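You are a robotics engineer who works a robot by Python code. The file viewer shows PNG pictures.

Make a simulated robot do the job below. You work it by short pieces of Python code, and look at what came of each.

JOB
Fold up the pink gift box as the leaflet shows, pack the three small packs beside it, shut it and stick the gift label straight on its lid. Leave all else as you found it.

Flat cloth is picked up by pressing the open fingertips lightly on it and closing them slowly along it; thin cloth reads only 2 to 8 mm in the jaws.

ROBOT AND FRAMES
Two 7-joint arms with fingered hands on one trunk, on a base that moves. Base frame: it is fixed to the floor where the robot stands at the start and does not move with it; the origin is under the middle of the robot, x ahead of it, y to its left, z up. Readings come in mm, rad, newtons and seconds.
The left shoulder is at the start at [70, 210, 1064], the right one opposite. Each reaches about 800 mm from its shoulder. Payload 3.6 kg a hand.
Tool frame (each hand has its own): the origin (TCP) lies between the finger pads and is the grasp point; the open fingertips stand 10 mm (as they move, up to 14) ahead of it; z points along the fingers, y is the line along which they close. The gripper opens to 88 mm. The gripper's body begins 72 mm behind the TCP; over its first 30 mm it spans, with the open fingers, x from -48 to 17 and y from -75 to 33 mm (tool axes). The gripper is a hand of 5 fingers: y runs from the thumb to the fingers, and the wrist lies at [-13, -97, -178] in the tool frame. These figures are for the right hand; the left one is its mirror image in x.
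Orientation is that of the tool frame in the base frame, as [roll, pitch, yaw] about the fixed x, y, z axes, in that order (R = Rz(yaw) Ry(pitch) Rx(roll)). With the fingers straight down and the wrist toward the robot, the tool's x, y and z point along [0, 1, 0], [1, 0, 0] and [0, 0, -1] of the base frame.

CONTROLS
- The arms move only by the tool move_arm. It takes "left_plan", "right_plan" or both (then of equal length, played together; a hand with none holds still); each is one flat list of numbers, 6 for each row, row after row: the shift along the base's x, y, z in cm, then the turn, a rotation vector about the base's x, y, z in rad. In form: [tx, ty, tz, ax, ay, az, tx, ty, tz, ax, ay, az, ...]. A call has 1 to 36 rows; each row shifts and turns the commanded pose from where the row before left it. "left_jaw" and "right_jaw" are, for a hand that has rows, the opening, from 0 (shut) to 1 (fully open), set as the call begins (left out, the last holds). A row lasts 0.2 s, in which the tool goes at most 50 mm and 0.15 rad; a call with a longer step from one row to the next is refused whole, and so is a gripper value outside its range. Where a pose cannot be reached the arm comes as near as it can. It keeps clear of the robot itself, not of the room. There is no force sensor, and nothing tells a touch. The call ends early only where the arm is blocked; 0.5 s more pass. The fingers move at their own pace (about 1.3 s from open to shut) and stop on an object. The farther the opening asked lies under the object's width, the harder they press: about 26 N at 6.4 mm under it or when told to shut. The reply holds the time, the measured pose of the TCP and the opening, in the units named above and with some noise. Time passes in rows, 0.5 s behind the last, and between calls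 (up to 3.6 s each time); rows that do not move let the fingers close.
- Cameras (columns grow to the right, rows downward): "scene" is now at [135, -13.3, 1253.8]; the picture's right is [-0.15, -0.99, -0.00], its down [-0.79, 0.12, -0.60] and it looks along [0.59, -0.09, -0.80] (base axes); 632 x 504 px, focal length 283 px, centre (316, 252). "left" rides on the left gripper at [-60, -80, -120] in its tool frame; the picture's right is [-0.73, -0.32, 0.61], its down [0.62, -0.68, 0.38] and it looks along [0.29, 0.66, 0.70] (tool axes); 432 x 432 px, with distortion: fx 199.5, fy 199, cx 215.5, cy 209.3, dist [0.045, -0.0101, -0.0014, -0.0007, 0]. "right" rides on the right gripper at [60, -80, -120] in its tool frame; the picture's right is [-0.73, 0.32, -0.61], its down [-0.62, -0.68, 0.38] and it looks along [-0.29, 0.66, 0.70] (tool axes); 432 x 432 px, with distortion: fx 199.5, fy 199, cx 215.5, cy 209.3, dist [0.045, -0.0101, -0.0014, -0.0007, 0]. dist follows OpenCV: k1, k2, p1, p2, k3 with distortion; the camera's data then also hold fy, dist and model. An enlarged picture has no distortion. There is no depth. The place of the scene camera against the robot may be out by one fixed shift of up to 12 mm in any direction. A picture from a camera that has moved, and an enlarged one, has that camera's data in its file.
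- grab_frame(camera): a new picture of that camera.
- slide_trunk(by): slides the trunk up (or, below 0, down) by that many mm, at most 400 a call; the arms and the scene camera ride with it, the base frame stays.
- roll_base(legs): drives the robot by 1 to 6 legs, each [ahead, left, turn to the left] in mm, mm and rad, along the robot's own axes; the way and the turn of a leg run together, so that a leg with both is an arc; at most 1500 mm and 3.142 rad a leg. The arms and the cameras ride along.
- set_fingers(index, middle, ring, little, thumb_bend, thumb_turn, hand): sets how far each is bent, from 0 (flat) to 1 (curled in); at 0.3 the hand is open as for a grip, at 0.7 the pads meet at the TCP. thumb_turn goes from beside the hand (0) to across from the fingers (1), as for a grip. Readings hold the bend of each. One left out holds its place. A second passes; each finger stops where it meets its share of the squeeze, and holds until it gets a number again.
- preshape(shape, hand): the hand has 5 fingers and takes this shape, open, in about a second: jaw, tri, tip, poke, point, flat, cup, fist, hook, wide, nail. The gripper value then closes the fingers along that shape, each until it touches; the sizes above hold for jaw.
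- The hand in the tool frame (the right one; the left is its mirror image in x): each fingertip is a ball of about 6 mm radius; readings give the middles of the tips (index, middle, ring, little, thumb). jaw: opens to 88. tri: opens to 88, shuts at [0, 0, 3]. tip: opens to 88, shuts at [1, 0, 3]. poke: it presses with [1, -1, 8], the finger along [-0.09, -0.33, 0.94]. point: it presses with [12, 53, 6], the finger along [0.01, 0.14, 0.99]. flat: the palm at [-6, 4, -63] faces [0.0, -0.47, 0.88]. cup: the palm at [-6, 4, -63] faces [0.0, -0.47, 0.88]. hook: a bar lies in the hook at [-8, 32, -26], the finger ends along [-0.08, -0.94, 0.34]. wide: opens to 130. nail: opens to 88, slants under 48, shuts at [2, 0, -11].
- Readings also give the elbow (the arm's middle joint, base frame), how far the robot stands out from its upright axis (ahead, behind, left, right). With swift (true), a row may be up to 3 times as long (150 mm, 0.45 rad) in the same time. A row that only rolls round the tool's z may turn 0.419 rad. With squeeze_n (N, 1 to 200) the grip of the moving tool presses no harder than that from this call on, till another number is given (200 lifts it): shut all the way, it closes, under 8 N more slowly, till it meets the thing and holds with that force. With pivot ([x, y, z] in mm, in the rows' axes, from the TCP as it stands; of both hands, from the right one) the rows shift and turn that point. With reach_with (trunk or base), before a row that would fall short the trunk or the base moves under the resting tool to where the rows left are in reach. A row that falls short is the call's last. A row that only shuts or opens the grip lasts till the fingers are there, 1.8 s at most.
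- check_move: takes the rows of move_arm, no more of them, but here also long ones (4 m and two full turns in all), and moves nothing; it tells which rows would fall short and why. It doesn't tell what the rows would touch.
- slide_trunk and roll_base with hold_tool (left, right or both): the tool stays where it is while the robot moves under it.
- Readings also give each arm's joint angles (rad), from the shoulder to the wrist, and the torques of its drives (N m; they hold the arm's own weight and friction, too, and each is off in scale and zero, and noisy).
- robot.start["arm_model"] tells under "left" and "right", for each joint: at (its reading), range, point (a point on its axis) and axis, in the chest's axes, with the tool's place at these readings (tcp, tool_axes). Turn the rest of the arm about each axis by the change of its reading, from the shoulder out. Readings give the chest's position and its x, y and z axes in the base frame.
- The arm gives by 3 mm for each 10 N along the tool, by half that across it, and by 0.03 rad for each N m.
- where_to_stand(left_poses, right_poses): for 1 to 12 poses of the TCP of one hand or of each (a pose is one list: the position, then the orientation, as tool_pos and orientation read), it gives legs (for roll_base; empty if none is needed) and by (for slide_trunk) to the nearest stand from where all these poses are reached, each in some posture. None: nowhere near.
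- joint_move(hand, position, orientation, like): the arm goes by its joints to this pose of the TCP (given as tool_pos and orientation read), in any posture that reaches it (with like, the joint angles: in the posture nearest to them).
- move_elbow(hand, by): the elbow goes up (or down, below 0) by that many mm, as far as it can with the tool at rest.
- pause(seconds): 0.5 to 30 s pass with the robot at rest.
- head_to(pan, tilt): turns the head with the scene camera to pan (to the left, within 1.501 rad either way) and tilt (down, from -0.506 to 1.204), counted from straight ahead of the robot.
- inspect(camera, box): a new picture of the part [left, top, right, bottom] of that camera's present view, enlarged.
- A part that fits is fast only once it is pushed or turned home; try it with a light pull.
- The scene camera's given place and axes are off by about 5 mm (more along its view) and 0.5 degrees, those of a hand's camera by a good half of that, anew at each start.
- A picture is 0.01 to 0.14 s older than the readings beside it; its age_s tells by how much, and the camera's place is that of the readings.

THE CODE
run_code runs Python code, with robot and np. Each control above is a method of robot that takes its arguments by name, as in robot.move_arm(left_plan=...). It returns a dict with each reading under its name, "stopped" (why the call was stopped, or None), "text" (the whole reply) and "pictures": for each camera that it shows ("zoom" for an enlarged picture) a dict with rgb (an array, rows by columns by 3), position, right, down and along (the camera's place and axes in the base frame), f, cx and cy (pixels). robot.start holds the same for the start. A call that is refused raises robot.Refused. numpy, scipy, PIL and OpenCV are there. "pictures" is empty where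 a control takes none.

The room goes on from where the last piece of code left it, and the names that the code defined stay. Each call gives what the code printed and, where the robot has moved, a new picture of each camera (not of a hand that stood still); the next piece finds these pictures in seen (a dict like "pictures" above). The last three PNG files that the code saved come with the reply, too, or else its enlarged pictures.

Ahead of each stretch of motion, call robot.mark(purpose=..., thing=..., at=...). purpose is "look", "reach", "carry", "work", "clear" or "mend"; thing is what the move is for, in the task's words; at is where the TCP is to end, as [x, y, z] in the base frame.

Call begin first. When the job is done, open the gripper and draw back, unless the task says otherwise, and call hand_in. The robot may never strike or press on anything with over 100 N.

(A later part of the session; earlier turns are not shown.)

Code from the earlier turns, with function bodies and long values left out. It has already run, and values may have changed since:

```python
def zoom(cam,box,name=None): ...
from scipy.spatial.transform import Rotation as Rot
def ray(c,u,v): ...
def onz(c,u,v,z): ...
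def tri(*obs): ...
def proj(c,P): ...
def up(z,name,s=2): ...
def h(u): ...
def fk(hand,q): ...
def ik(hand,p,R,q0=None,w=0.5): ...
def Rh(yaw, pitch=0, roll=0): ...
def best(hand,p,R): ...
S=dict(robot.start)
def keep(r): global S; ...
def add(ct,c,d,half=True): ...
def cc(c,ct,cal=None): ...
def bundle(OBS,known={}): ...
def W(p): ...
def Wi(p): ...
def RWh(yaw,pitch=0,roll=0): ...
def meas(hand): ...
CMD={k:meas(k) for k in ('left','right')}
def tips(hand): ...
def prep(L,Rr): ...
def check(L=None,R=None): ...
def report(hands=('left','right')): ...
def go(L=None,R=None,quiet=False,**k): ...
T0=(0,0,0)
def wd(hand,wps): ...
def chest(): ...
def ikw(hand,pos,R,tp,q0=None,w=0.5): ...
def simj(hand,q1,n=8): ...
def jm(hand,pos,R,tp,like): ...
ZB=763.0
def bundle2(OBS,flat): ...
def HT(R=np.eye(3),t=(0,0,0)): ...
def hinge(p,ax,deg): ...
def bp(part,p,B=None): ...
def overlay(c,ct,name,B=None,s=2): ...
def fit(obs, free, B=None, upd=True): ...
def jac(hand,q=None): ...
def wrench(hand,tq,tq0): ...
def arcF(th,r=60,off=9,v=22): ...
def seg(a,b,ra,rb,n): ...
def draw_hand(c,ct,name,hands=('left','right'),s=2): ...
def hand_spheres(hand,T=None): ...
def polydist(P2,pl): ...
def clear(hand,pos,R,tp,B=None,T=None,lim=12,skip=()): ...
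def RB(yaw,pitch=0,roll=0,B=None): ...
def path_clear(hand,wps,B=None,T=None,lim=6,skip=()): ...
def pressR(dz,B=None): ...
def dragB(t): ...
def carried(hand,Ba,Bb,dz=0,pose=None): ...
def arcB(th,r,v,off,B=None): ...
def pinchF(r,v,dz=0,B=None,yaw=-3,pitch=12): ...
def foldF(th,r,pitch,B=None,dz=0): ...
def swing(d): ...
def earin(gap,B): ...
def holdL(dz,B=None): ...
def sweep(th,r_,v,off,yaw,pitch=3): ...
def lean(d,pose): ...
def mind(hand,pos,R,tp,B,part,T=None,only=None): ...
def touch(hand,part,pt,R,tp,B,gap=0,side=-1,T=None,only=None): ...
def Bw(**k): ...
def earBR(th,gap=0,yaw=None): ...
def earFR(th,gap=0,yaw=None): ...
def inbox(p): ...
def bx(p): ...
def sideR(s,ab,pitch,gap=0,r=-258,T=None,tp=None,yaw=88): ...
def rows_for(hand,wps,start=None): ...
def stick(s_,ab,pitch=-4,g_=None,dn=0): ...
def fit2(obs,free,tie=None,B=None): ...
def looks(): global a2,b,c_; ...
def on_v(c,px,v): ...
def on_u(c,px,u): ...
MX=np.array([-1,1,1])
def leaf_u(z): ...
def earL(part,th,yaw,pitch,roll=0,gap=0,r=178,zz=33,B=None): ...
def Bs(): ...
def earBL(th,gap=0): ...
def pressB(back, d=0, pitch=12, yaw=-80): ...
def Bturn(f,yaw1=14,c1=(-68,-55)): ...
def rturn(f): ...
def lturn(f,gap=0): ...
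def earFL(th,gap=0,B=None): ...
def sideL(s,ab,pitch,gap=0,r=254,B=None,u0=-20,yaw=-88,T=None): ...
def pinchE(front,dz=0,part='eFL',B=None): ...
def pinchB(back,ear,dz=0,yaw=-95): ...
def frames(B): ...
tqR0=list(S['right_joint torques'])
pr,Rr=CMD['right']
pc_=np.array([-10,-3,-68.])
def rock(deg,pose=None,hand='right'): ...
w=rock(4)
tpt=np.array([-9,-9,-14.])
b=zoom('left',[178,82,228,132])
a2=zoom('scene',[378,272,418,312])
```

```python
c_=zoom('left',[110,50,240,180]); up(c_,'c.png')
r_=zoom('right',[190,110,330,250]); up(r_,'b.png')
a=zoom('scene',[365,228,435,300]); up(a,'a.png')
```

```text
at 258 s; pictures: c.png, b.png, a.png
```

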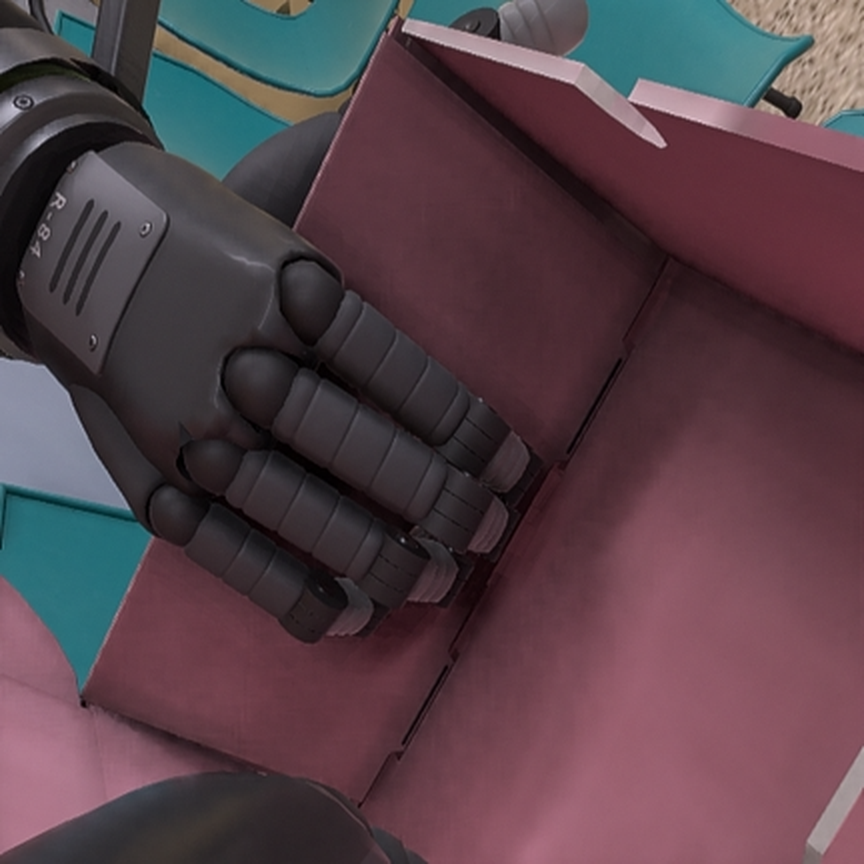

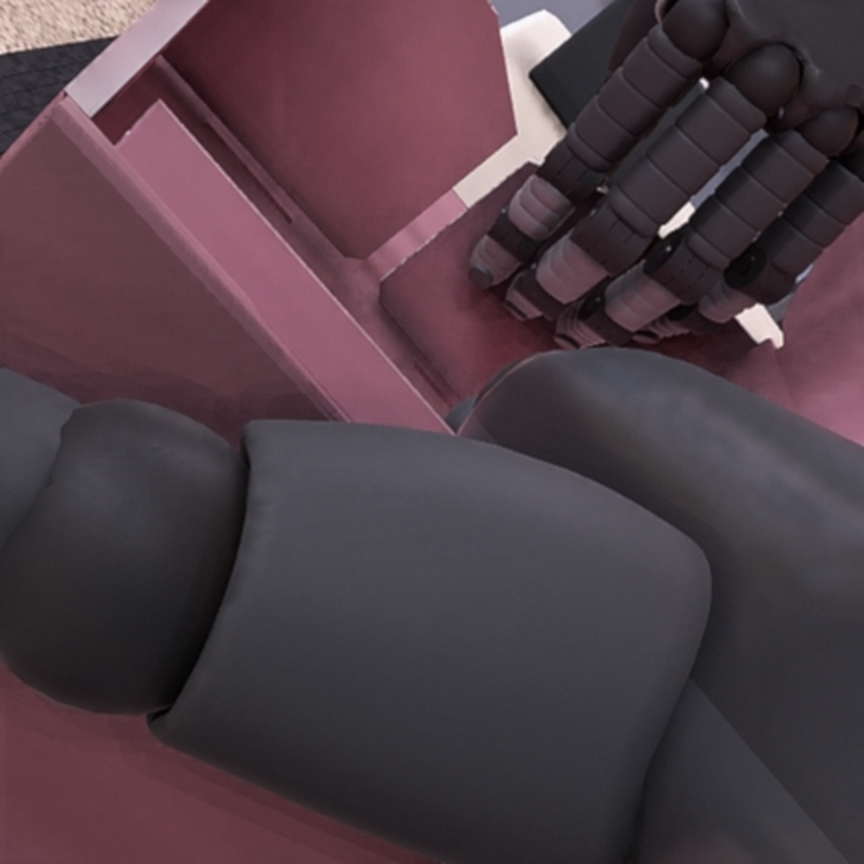

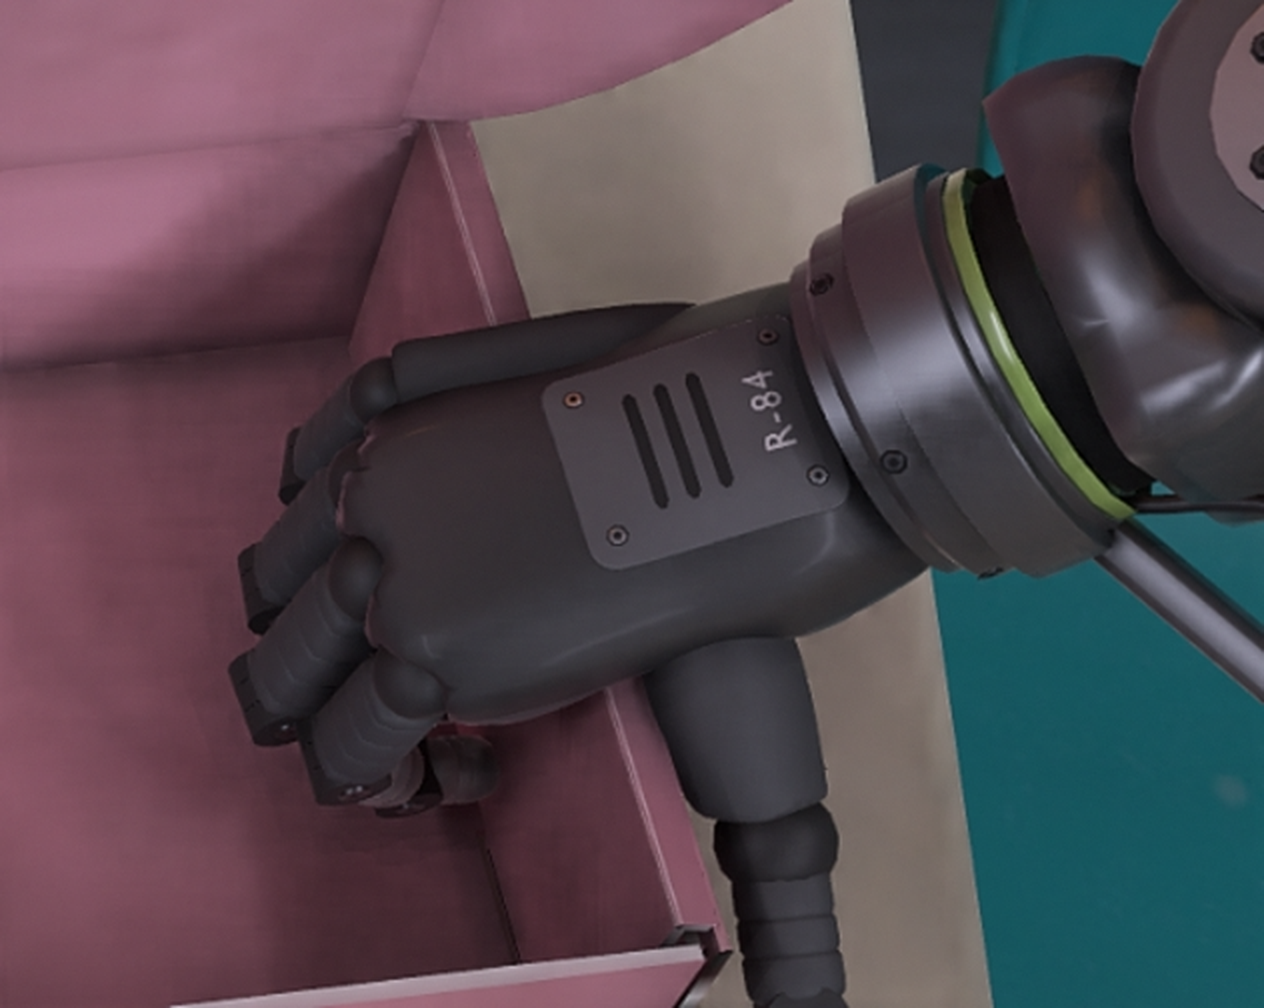

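```python
cs=cc(a,'scene'); cl=cc(c_,'left'); pm,Rm=meas('right')
for nm,s1,l1 in [('idx',(408,685),(312,295)),('mid',(366,575),(260,386)),('little',(383,385),(176,512)),('b front',(678,928),(392,20)),('b back',(430,123),(81,701)),('panel foot back',(348,348),(360,803))]:
    x,e=tri((cs,h(s1[0]),h(s1[1])),(cl,h(l1[0]),h(l1[1]))); print(nm,'tool',((x-pm)@Rm).round(1),'box',inbox(Wi(x)).round(1),e)
x,e=tri((cs,h(678),h(928)),(cc(r_,'right'),h(162),h(100))); print('b front (right cam)',((x-pm)@Rm).round(1),inbox(Wi(x)).round(1),e)
x,e=tri((cs,h(713),h(931)),(cc(r_,'right'),h(115),h(147))); print('a front (right cam)',((x-pm)@Rm).round(1),inbox(Wi(x)).round(1),e)
x,e=tri((cs,h(732),h(953)),(cc(r_,'right'),h(55),h(105))); print('wall (right cam)',((x-pm)@Rm).round(1),inbox(Wi(x)).round(1),e)
```

```text
idx tool [ 11.5  22.7 -68.9] box [-30.6 -86.4  73.9] [1.6, 1.6]
mid tool [ -7.8  24.7 -69.6] box [-11.4 -84.   75.9] [1.6, 1.6]
little tool [-40.4  13.1 -72.1] box [ 21.4 -94.9  77.9] [2.3, 2.3]
b front tool [ 59.7  -4.5 -78.2] box [ -78.1 -116.3   75.3] [2.6, 2.6]
b back tool [-94.2 -12.  -69.9] box [  76.2 -117.6   73.8] [1.0, 1.0]
panel foot back tool [-87.7 -23.8  -0.2] box [  73.3 -116.3    2.9] [1.5, 1.5]
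b front (right cam) [ 55.8  -4.8 -79.3] [ -74.2 -116.7   76.6] [1.5, 1.5]
a front (right cam) [ 56.3 -11.1 -78.4] [ -74.4 -122.7   74.5] [1.6, 1.6]
wall (right cam) [ 60.3 -12.8 -78.7] [ -78.4 -124.5   74.3] [1.4, 1.4]
at 258 s; pictures: none, as the robot has not moved
```

```python
z1=zoom('scene',[98,130,168,178]); up(z1,'a.png')
z2=zoom('scene',[160,95,240,175]); up(z2,'b.png')
z3=zoom('left',[192,96,216,120]); up(z3,'c.png')
```

```text
at 258 s; pictures: a.png, b.png, c.png
```

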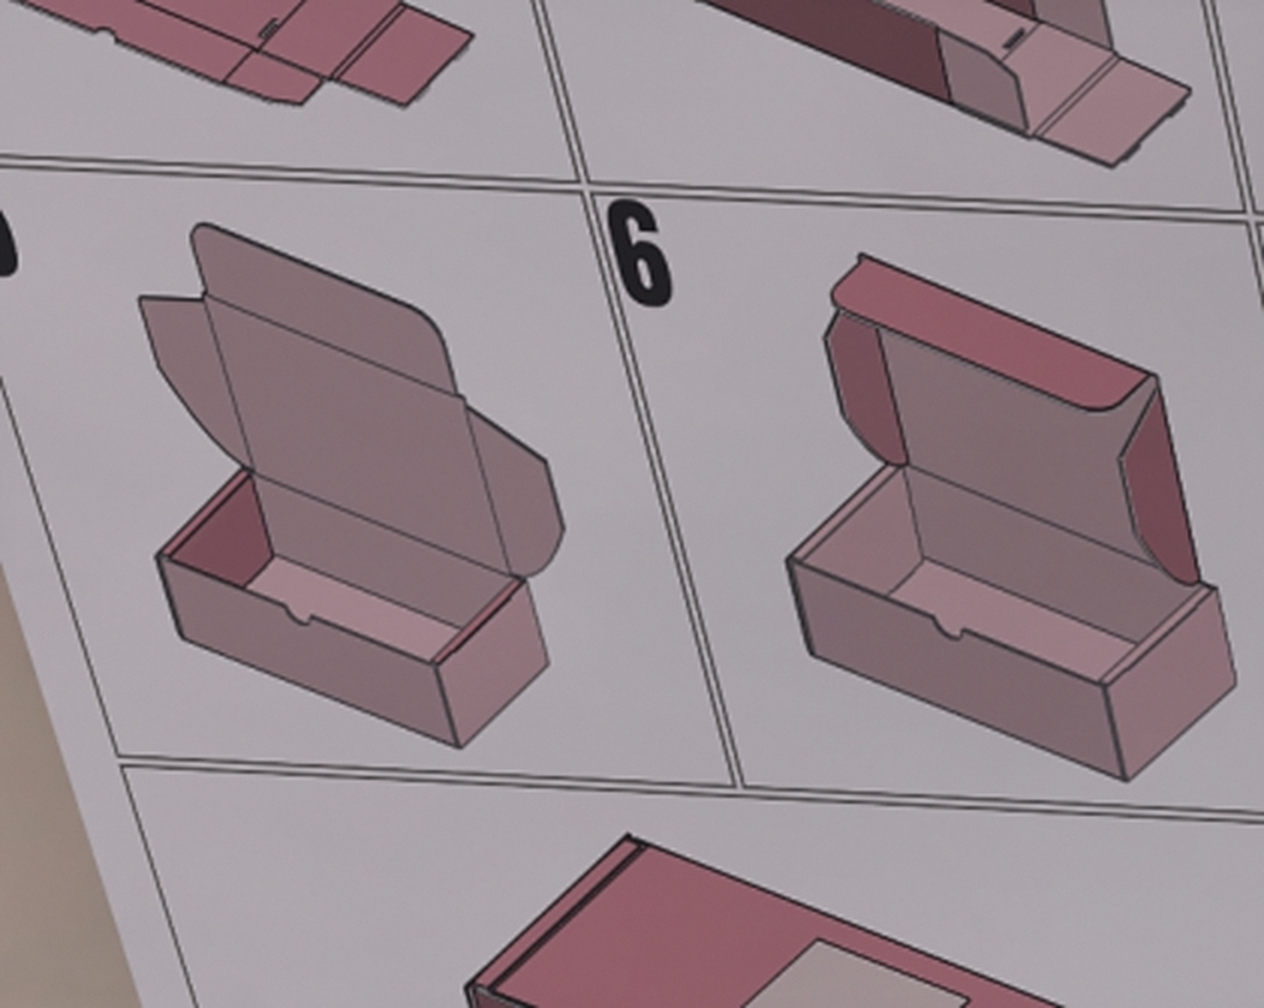

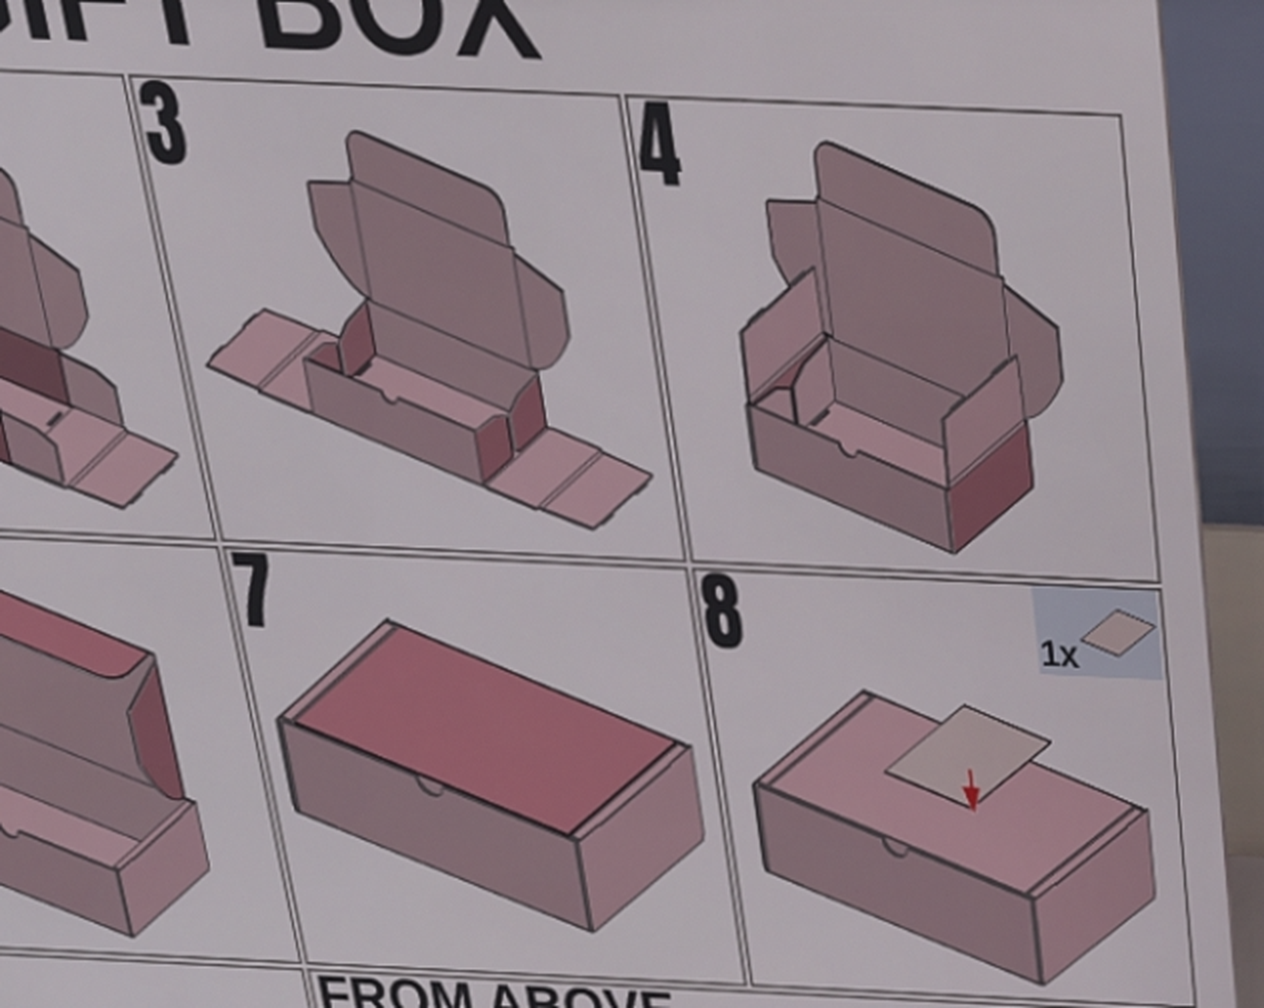

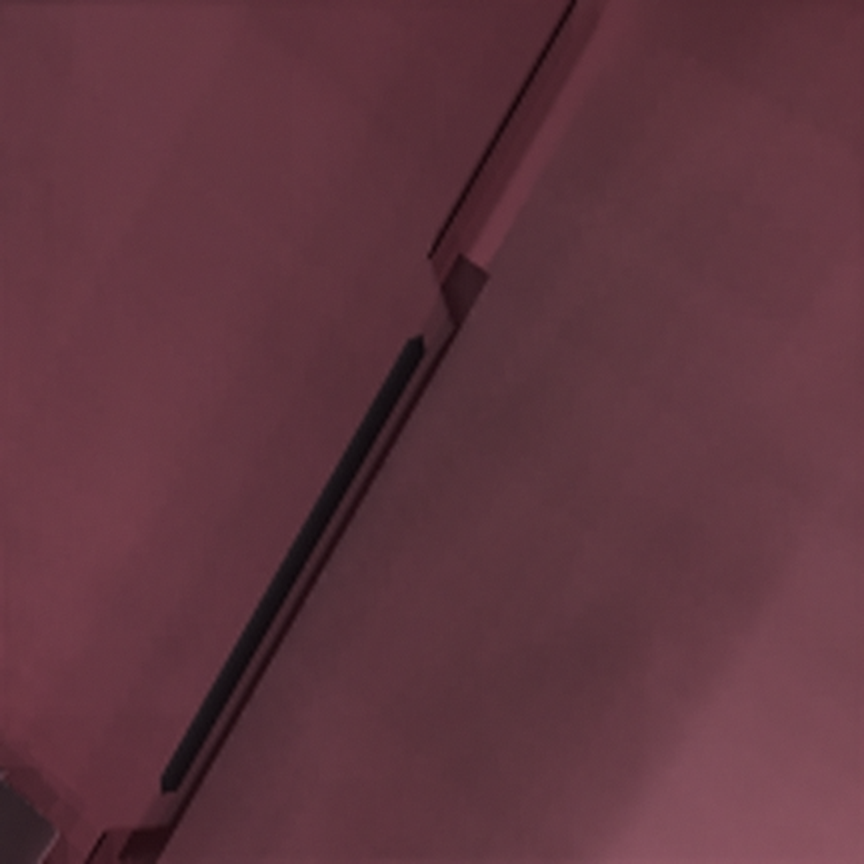

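```python
pr,Rr=CMD['right']
go(None,[(Wi(pr)+[-1,2.5,-8],Rr,T0,4)])
print(wrench('right',S['right_joint torques'],tqR0))
z3=zoom('left',[192,96,216,120]); up(z3,'b.png')
r=keep(robot.pause(seconds=12)); report(('right',))
z4=zoom('left',[192,96,216,120]); up(z4,'c.png')
a2=zoom('scene',[378,272,418,312]); up(a2,'a.png')
```

```text
right tcp [ -37.9 -155.8  765.2] err [ 0.4  4.5 15.4] rot [ 0.6 -0.8  0.5] w 76.1 elbow [-248.5 -417.6 1034.2]
   tips [[-41.2, -168.9, 777.8], [-28.0, -164.3, 786.0], [-16.7, -164.7, 784.1], [-3.5, -163.7, 790.5], [-118.4, -211.1, 802.8]]
   q [0.634, 0.834, -1.129, 1.478, 1.895, -0.974, -1.58] tq [-5.54, 10.69, -6.96, -8.75, -4.53, 0.08, 0.09] bend [0.81, 0.83, 0.81, 0.81, 0.33, 0.16]
[-2.7  4.7 44.3 -0.2 -0.6  0.3]
right tcp [ -38.2 -156.1  764.4] err [ 0.1  4.3 14.6] rot [-0.  -0.9  0.4] w 83.8 elbow [-247.2 -417.9 1034.2]
   tips [[-40.9, -170.1, 777.0], [-27.6, -164.9, 791.2], [-16.4, -165.9, 782.0], [-4.0, -165.0, 791.9], [-124.3, -203.4, 819.9]]
   q [0.637, 0.834, -1.134, 1.487, 1.88, -0.965, -1.564] tq [-6.13, 11.25, -6.4, -9.07, -4.26, -0.35, 0.19] bend [0.81, 0.86, 0.81, 0.82, 0.37, 0.12]
at 272 s; pictures: scene, right, b.png, c.png, a.png
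```

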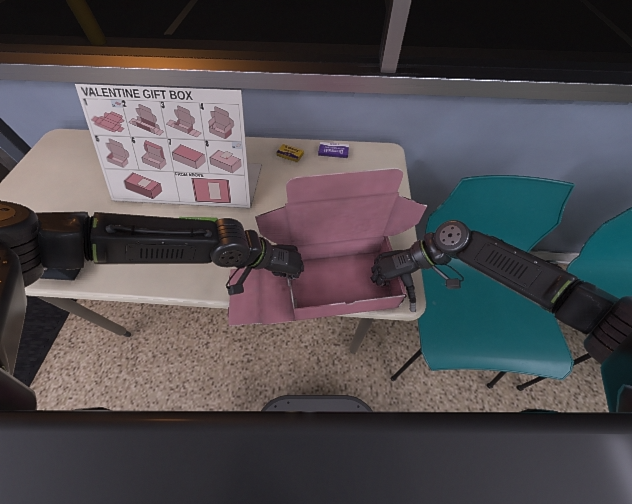

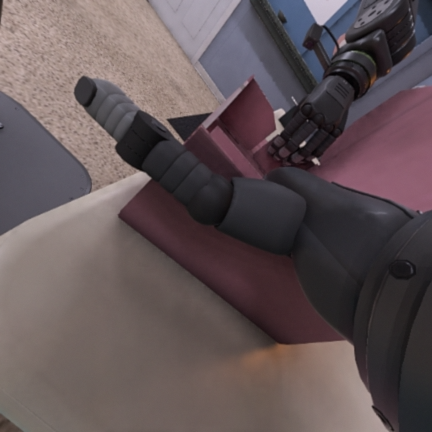

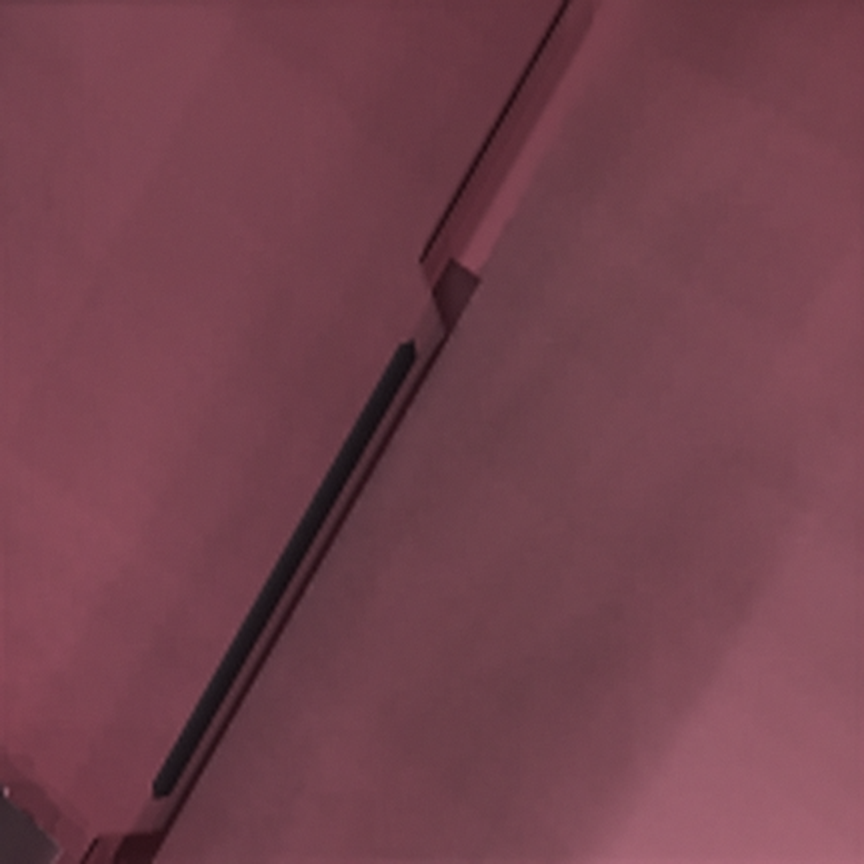

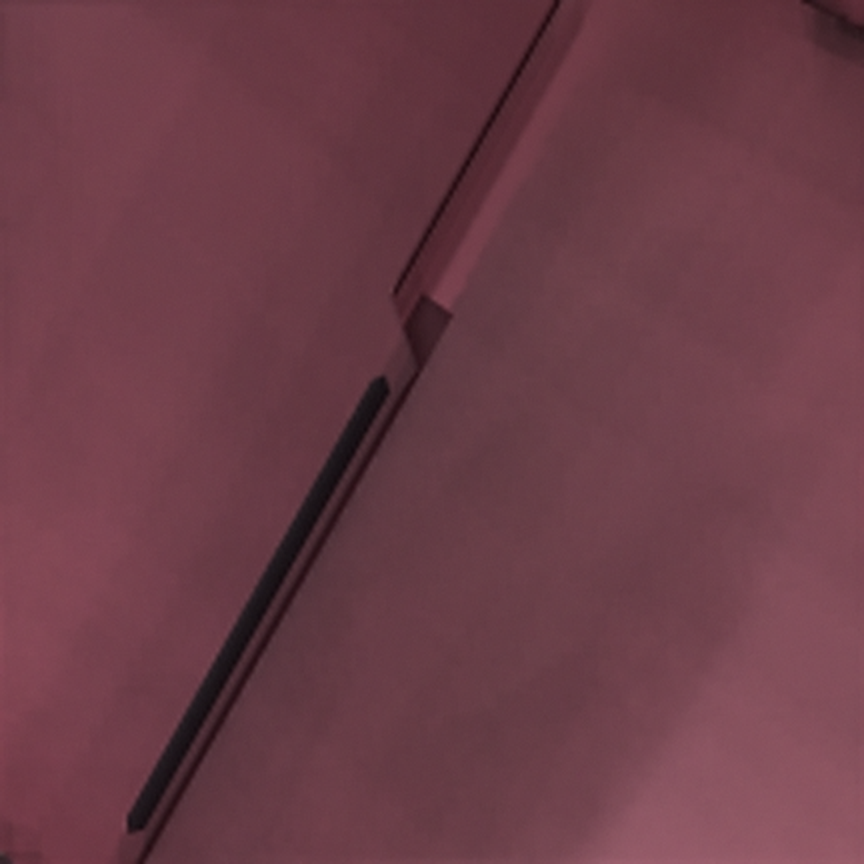

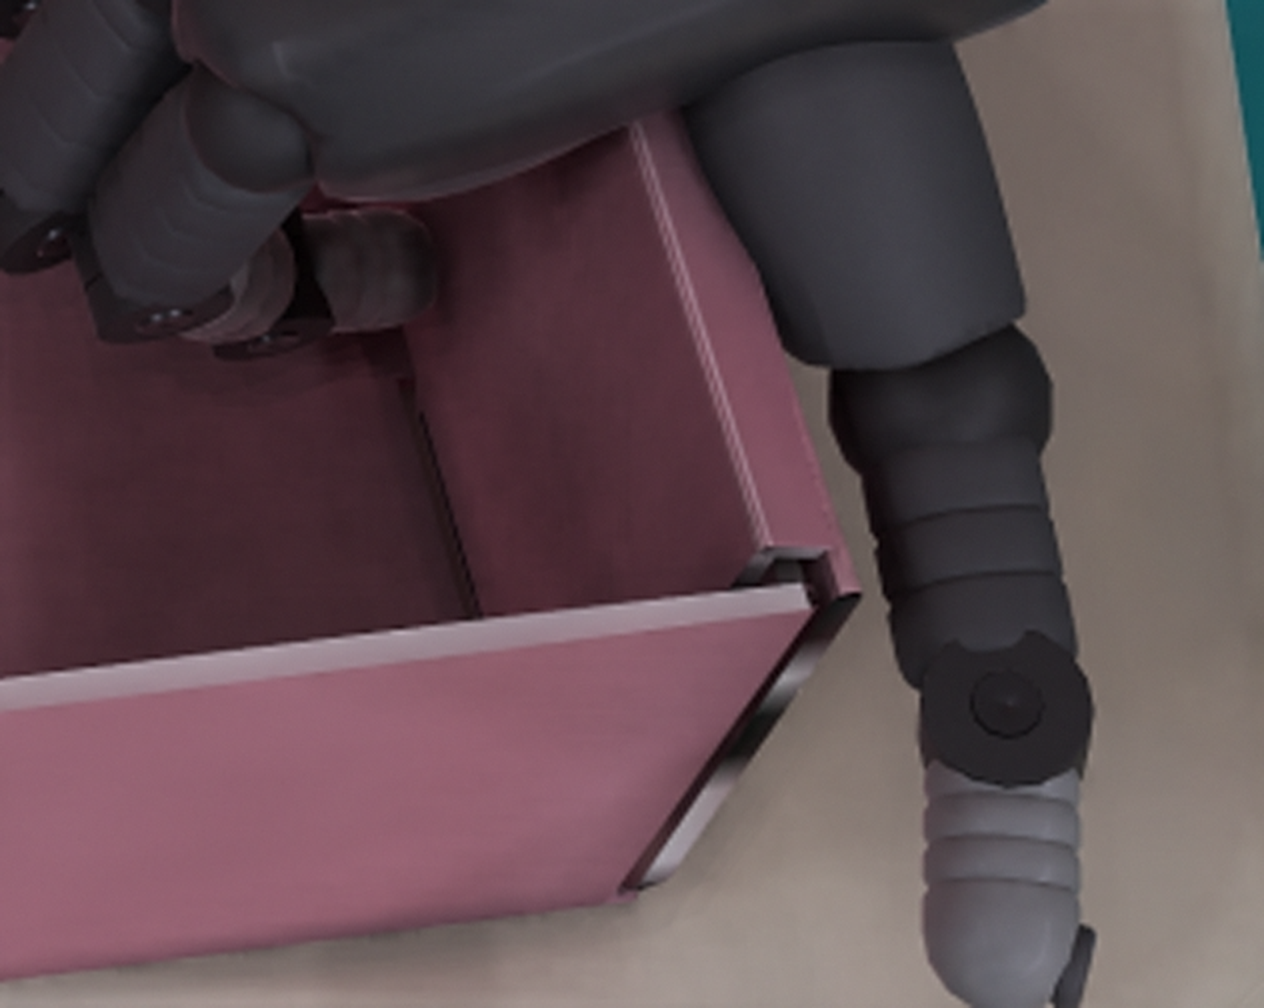

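```python
r=keep(robot.set_fingers(index=0.75,middle=0.75,ring=0.75,little=0.75,hand='right'))
report(('right',)); print(wrench('right',S['right_joint torques'],tqR0),S['right_fingertips'],[inbox(t).round(1) for t in tips('right')])
z4=zoom('left',[192,96,216,120]); up(z4,'c.png')
a2=zoom('scene',[378,272,418,312]); up(a2,'a.png')
```

```text
right tcp [ -38.6 -157.7  765.4] err [-0.3  2.6 15.6] rot [-0.7 -0.7 -0. ] w 85.5 elbow [-244.5 -420.  1037.8]
   tips [[-41.7, -166.4, 770.0], [-30.9, -157.8, 773.2], [-17.2, -157.8, 773.3], [-2.1, -157.1, 783.7], [-122.8, -206.1, 814.2]]
   q [0.641, 0.84, -1.14, 1.494, 1.869, -0.962, -1.545] tq [-5.86, 8.66, -6.59, -7.53, -3.64, -0.31, -0.02] bend [0.77, 0.76, 0.75, 0.76, 0.37, 0.18]
[-2.   2.7 42.9 -0.7 -0.6  0. ] [[4.1, -7.2, -6.1], [-8.0, 0.0, -7.5], [-21.6, -2.1, -7.1], [-37.2, -2.1, -16.8], [87.5, -26.1, -58.9]] [array([ -18.5, -106.1,    7. ]), array([ -6.7, -98.9,  10.2]), array([   6.9, -100.6,   10.3]), array([  22. , -101.9,   20.7]), array([-104. , -135.2,   51.2])]
at 273 s; pictures: scene, c.png, a.png
```

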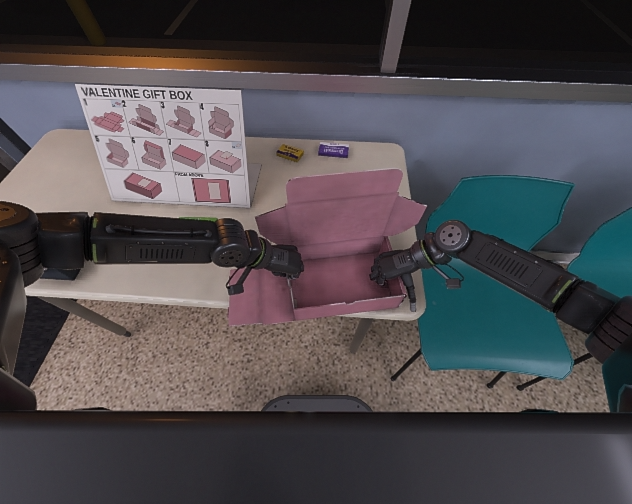

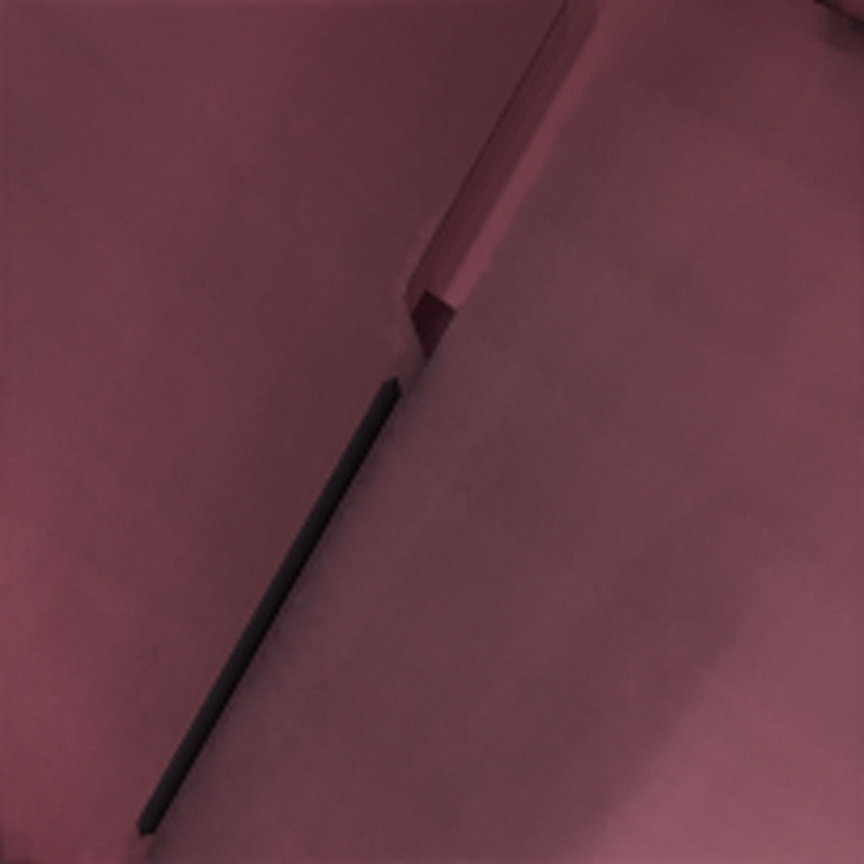

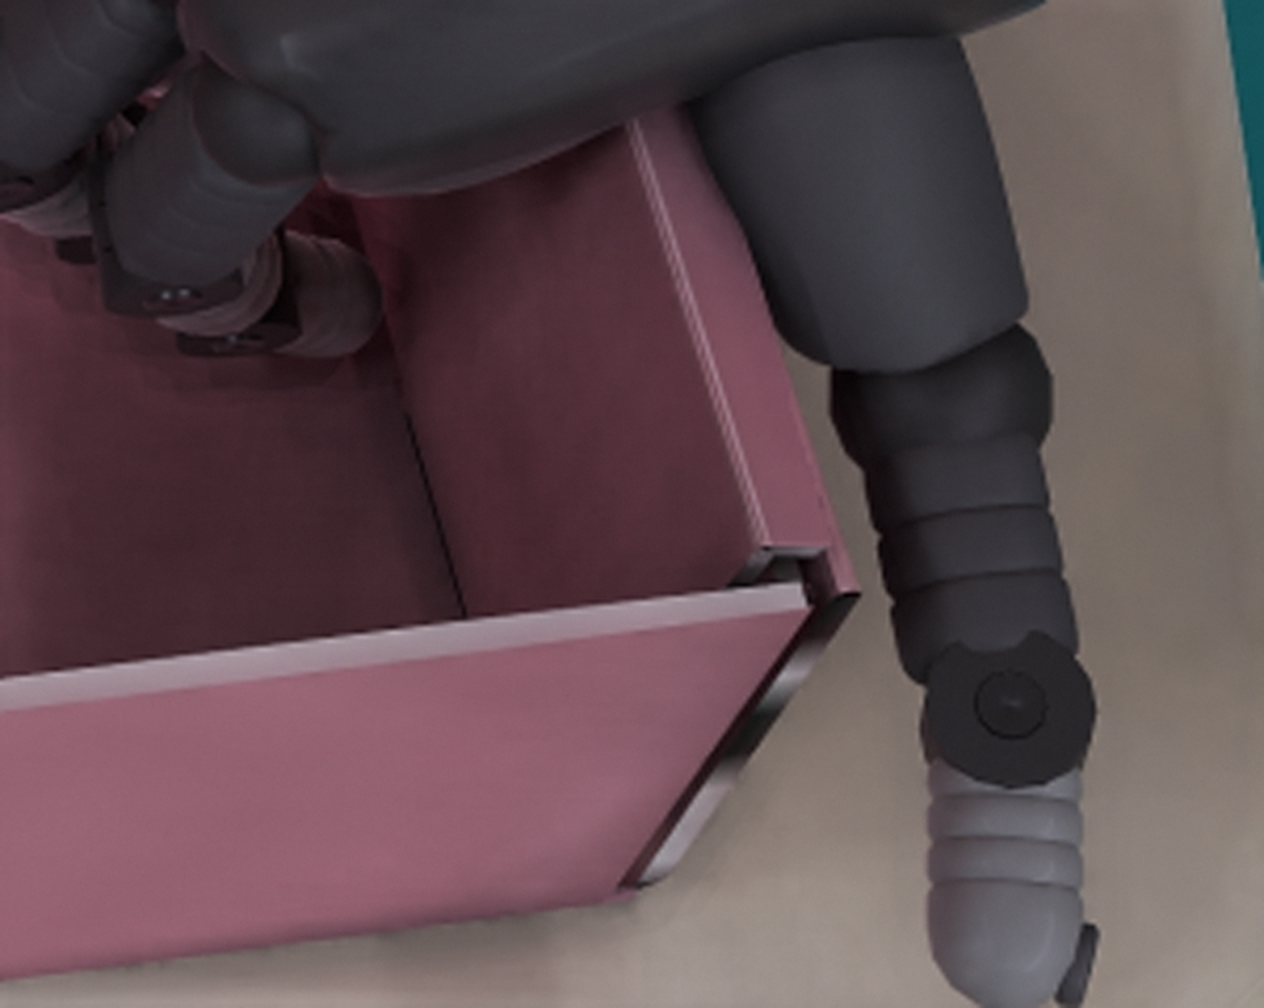

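```python
pr,Rr=CMD['right']
robot.mark(purpose='clear',thing='right rim of the gift box: ease off to see that the tabs hold',at=(pr+[0,0,21]).tolist())
go(None,[(Wi(pr)+[0,2,21],Rr,T0,6)])
print(wrench('right',S['right_joint torques'],tqR0),S['right_fingertips'],[inbox(t).round(1) for t in tips('right')])
z4=zoom('left',[186,94,220,128]); up(z4,'c.png')
a2=zoom('scene',[378,272,418,312]); up(a2,'a.png')
```

```text
right tcp [ -39.7 -158.6  767.7] err [-1.4 -0.3 -3.1] rot [-0.1  0.8  0.1] w 87.4 elbow [-250.  -420.4 1035.3]
   tips [[-43.2, -164.0, 770.2], [-31.2, -161.0, 772.3], [-18.1, -158.7, 775.0], [-1.9, -157.9, 784.0], [-123.1, -207.1, 819.0]]
   q [0.639, 0.848, -1.131, 1.51, 1.881, -0.983, -1.527] tq [8.0, 4.81, 4.82, 1.88, 0.22, 0.05, -0.09] bend [0.75, 0.75, 0.75, 0.75, 0.37, 0.17]
[-2.1 -1.9  3.8  0.1 -0.3 -0.3] [[4.2, -4.2, -3.4], [-8.2, -2.8, -4.9], [-21.6, -2.1, -7.1], [-38.0, -2.2, -15.7], [88.0, -25.4, -59.5]] [array([ -19.7, -103.5,    7.2]), array([  -7.4, -102.1,    9.3]), array([   5.9, -101.5,   12. ]), array([  22.1, -102.7,   21. ]), array([-104.4, -136.2,   56. ])]
at 276 s; pictures: scene, right, c.png, a.png
```

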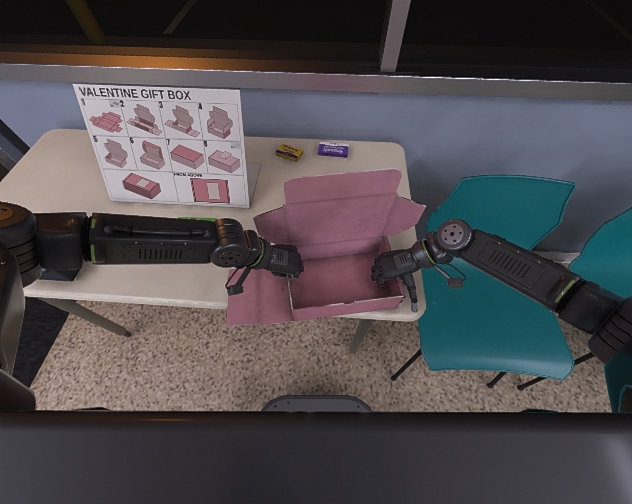

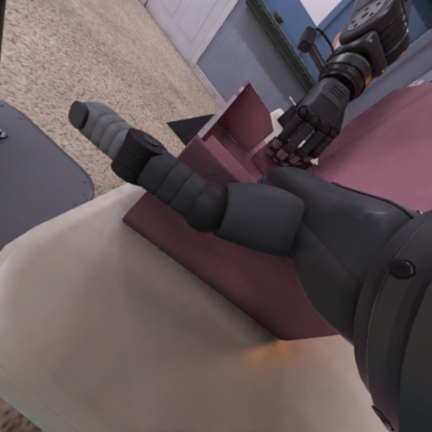

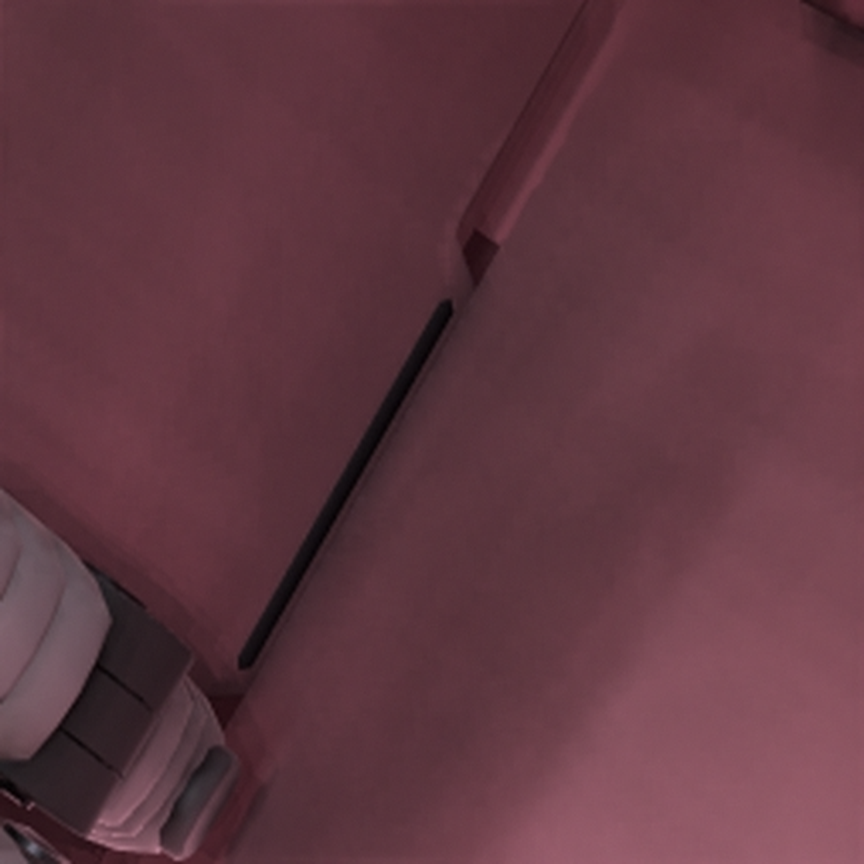

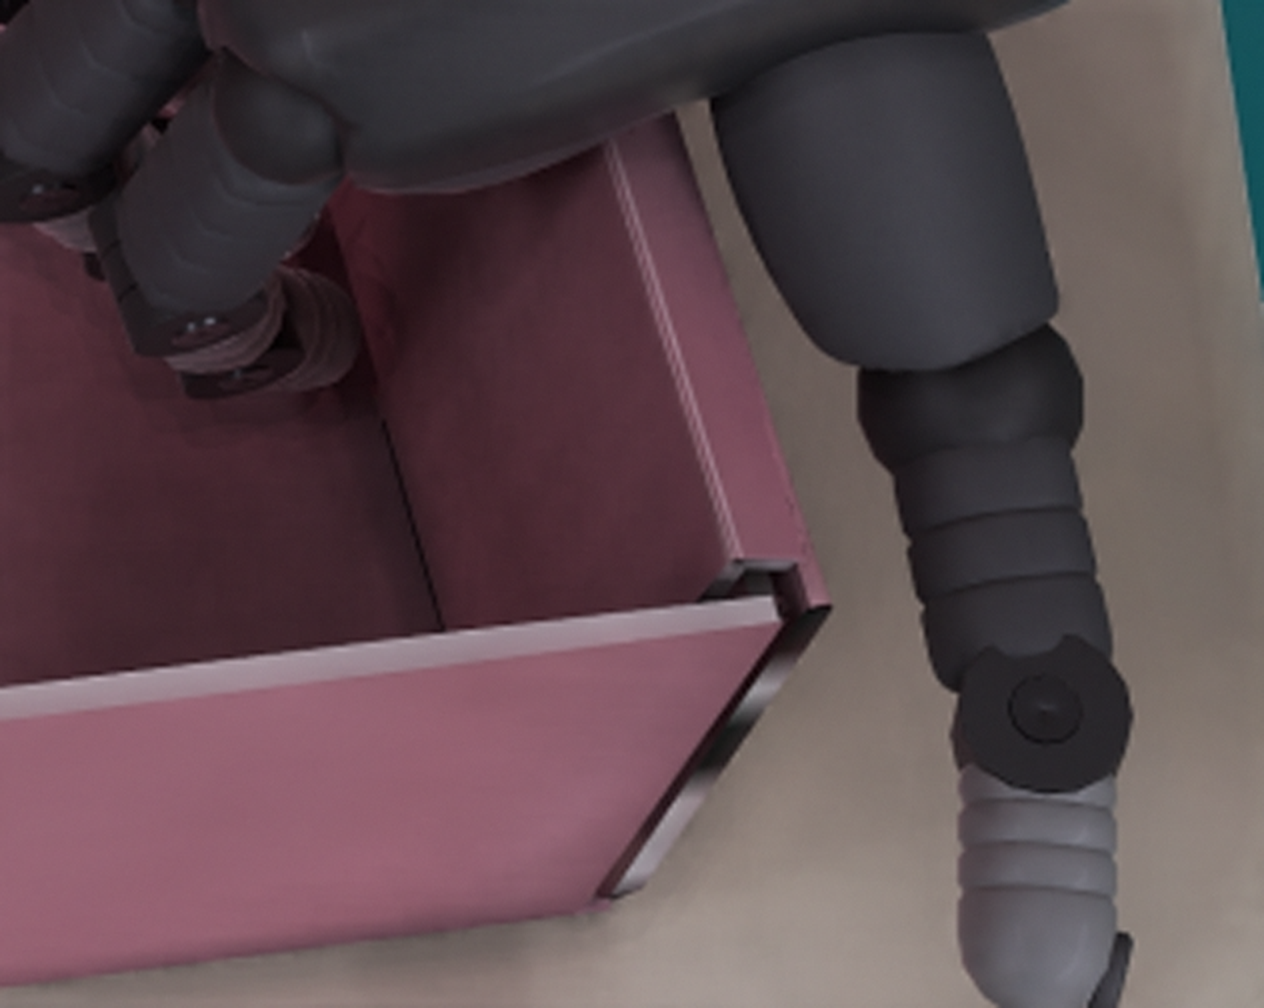

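```python
pr,Rr=CMD['right']; tm=np.array([-8.2,-2.8,-4.9]); pt=tips('right')[1]
Rn=Rot.from_rotvec(Rr[:,0]*np.radians(-11)).as_matrix()@Rr
print(np.degrees(np.arccos(-Rn[2,2])),np.round(ikw('right',pt,Rn,tm)[1:3],2))
pz=lambda z: np.r_[pt[:2]+[3,-0.5],ZB+z]
robot.mark(purpose='work',thing='press the right rim down to seat its tabs',at=(W(pz(-3))-Rn@tm).tolist())
go(None,[(pz(15),Rot.from_rotvec(Rr[:,0]*np.radians(-3)).as_matrix()@Rr,tm,1),(pz(19),Rn,tm,2),(pz(-3),Rn,tm,6)])
print(wrench('right',S['right_joint torques'],tqR0),S['right_fingertips'],[inbox(t).round(1) for t in tips('right')])
z4=zoom('left',[186,94,220,128]); up(z4,'c.png')
a2=zoom('scene',[378,272,418,312]); up(a2,'a.png')
```

```text
21.28500278266053 [0.  0.3]
right tcp [ -37.7 -156.9  771. ] err [-0.9  1.5 14.9] rot [-0.7 -0.2  0. ] w 87.3 elbow [-250.5 -411.1 1025.1]
   tips [[-41.2, -162.6, 772.5], [-29.1, -160.0, 775.0], [-16.0, -158.1, 777.9], [0.3, -158.8, 786.8], [-120.2, -214.4, 813.6]]
   q [0.583, 0.803, -1.052, 1.353, 2.103, -1.072, -1.777] tq [-7.29, 8.2, -7.81, -7.73, -5.23, 1.31, -0.34] bend [0.75, 0.75, 0.75, 0.75, 0.37, 0.17]
[-0.4  1.  46.8 -0.8 -0.2  0.1] [[4.2, -4.2, -3.4], [-8.2, -2.8, -4.9], [-21.6, -2.1, -7.1], [-38.0, -2.2, -15.7], [88.0, -25.4, -59.5]] [array([ -17.5, -102.4,    9.5]), array([  -5.2, -101.3,   12. ]), array([   8. , -101.1,   14.9]), array([  24.1, -103.9,   23.8]), array([-102.5, -143.7,   50.6])]
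at 278 s; pictures: scene, right, c.png, a.png
```

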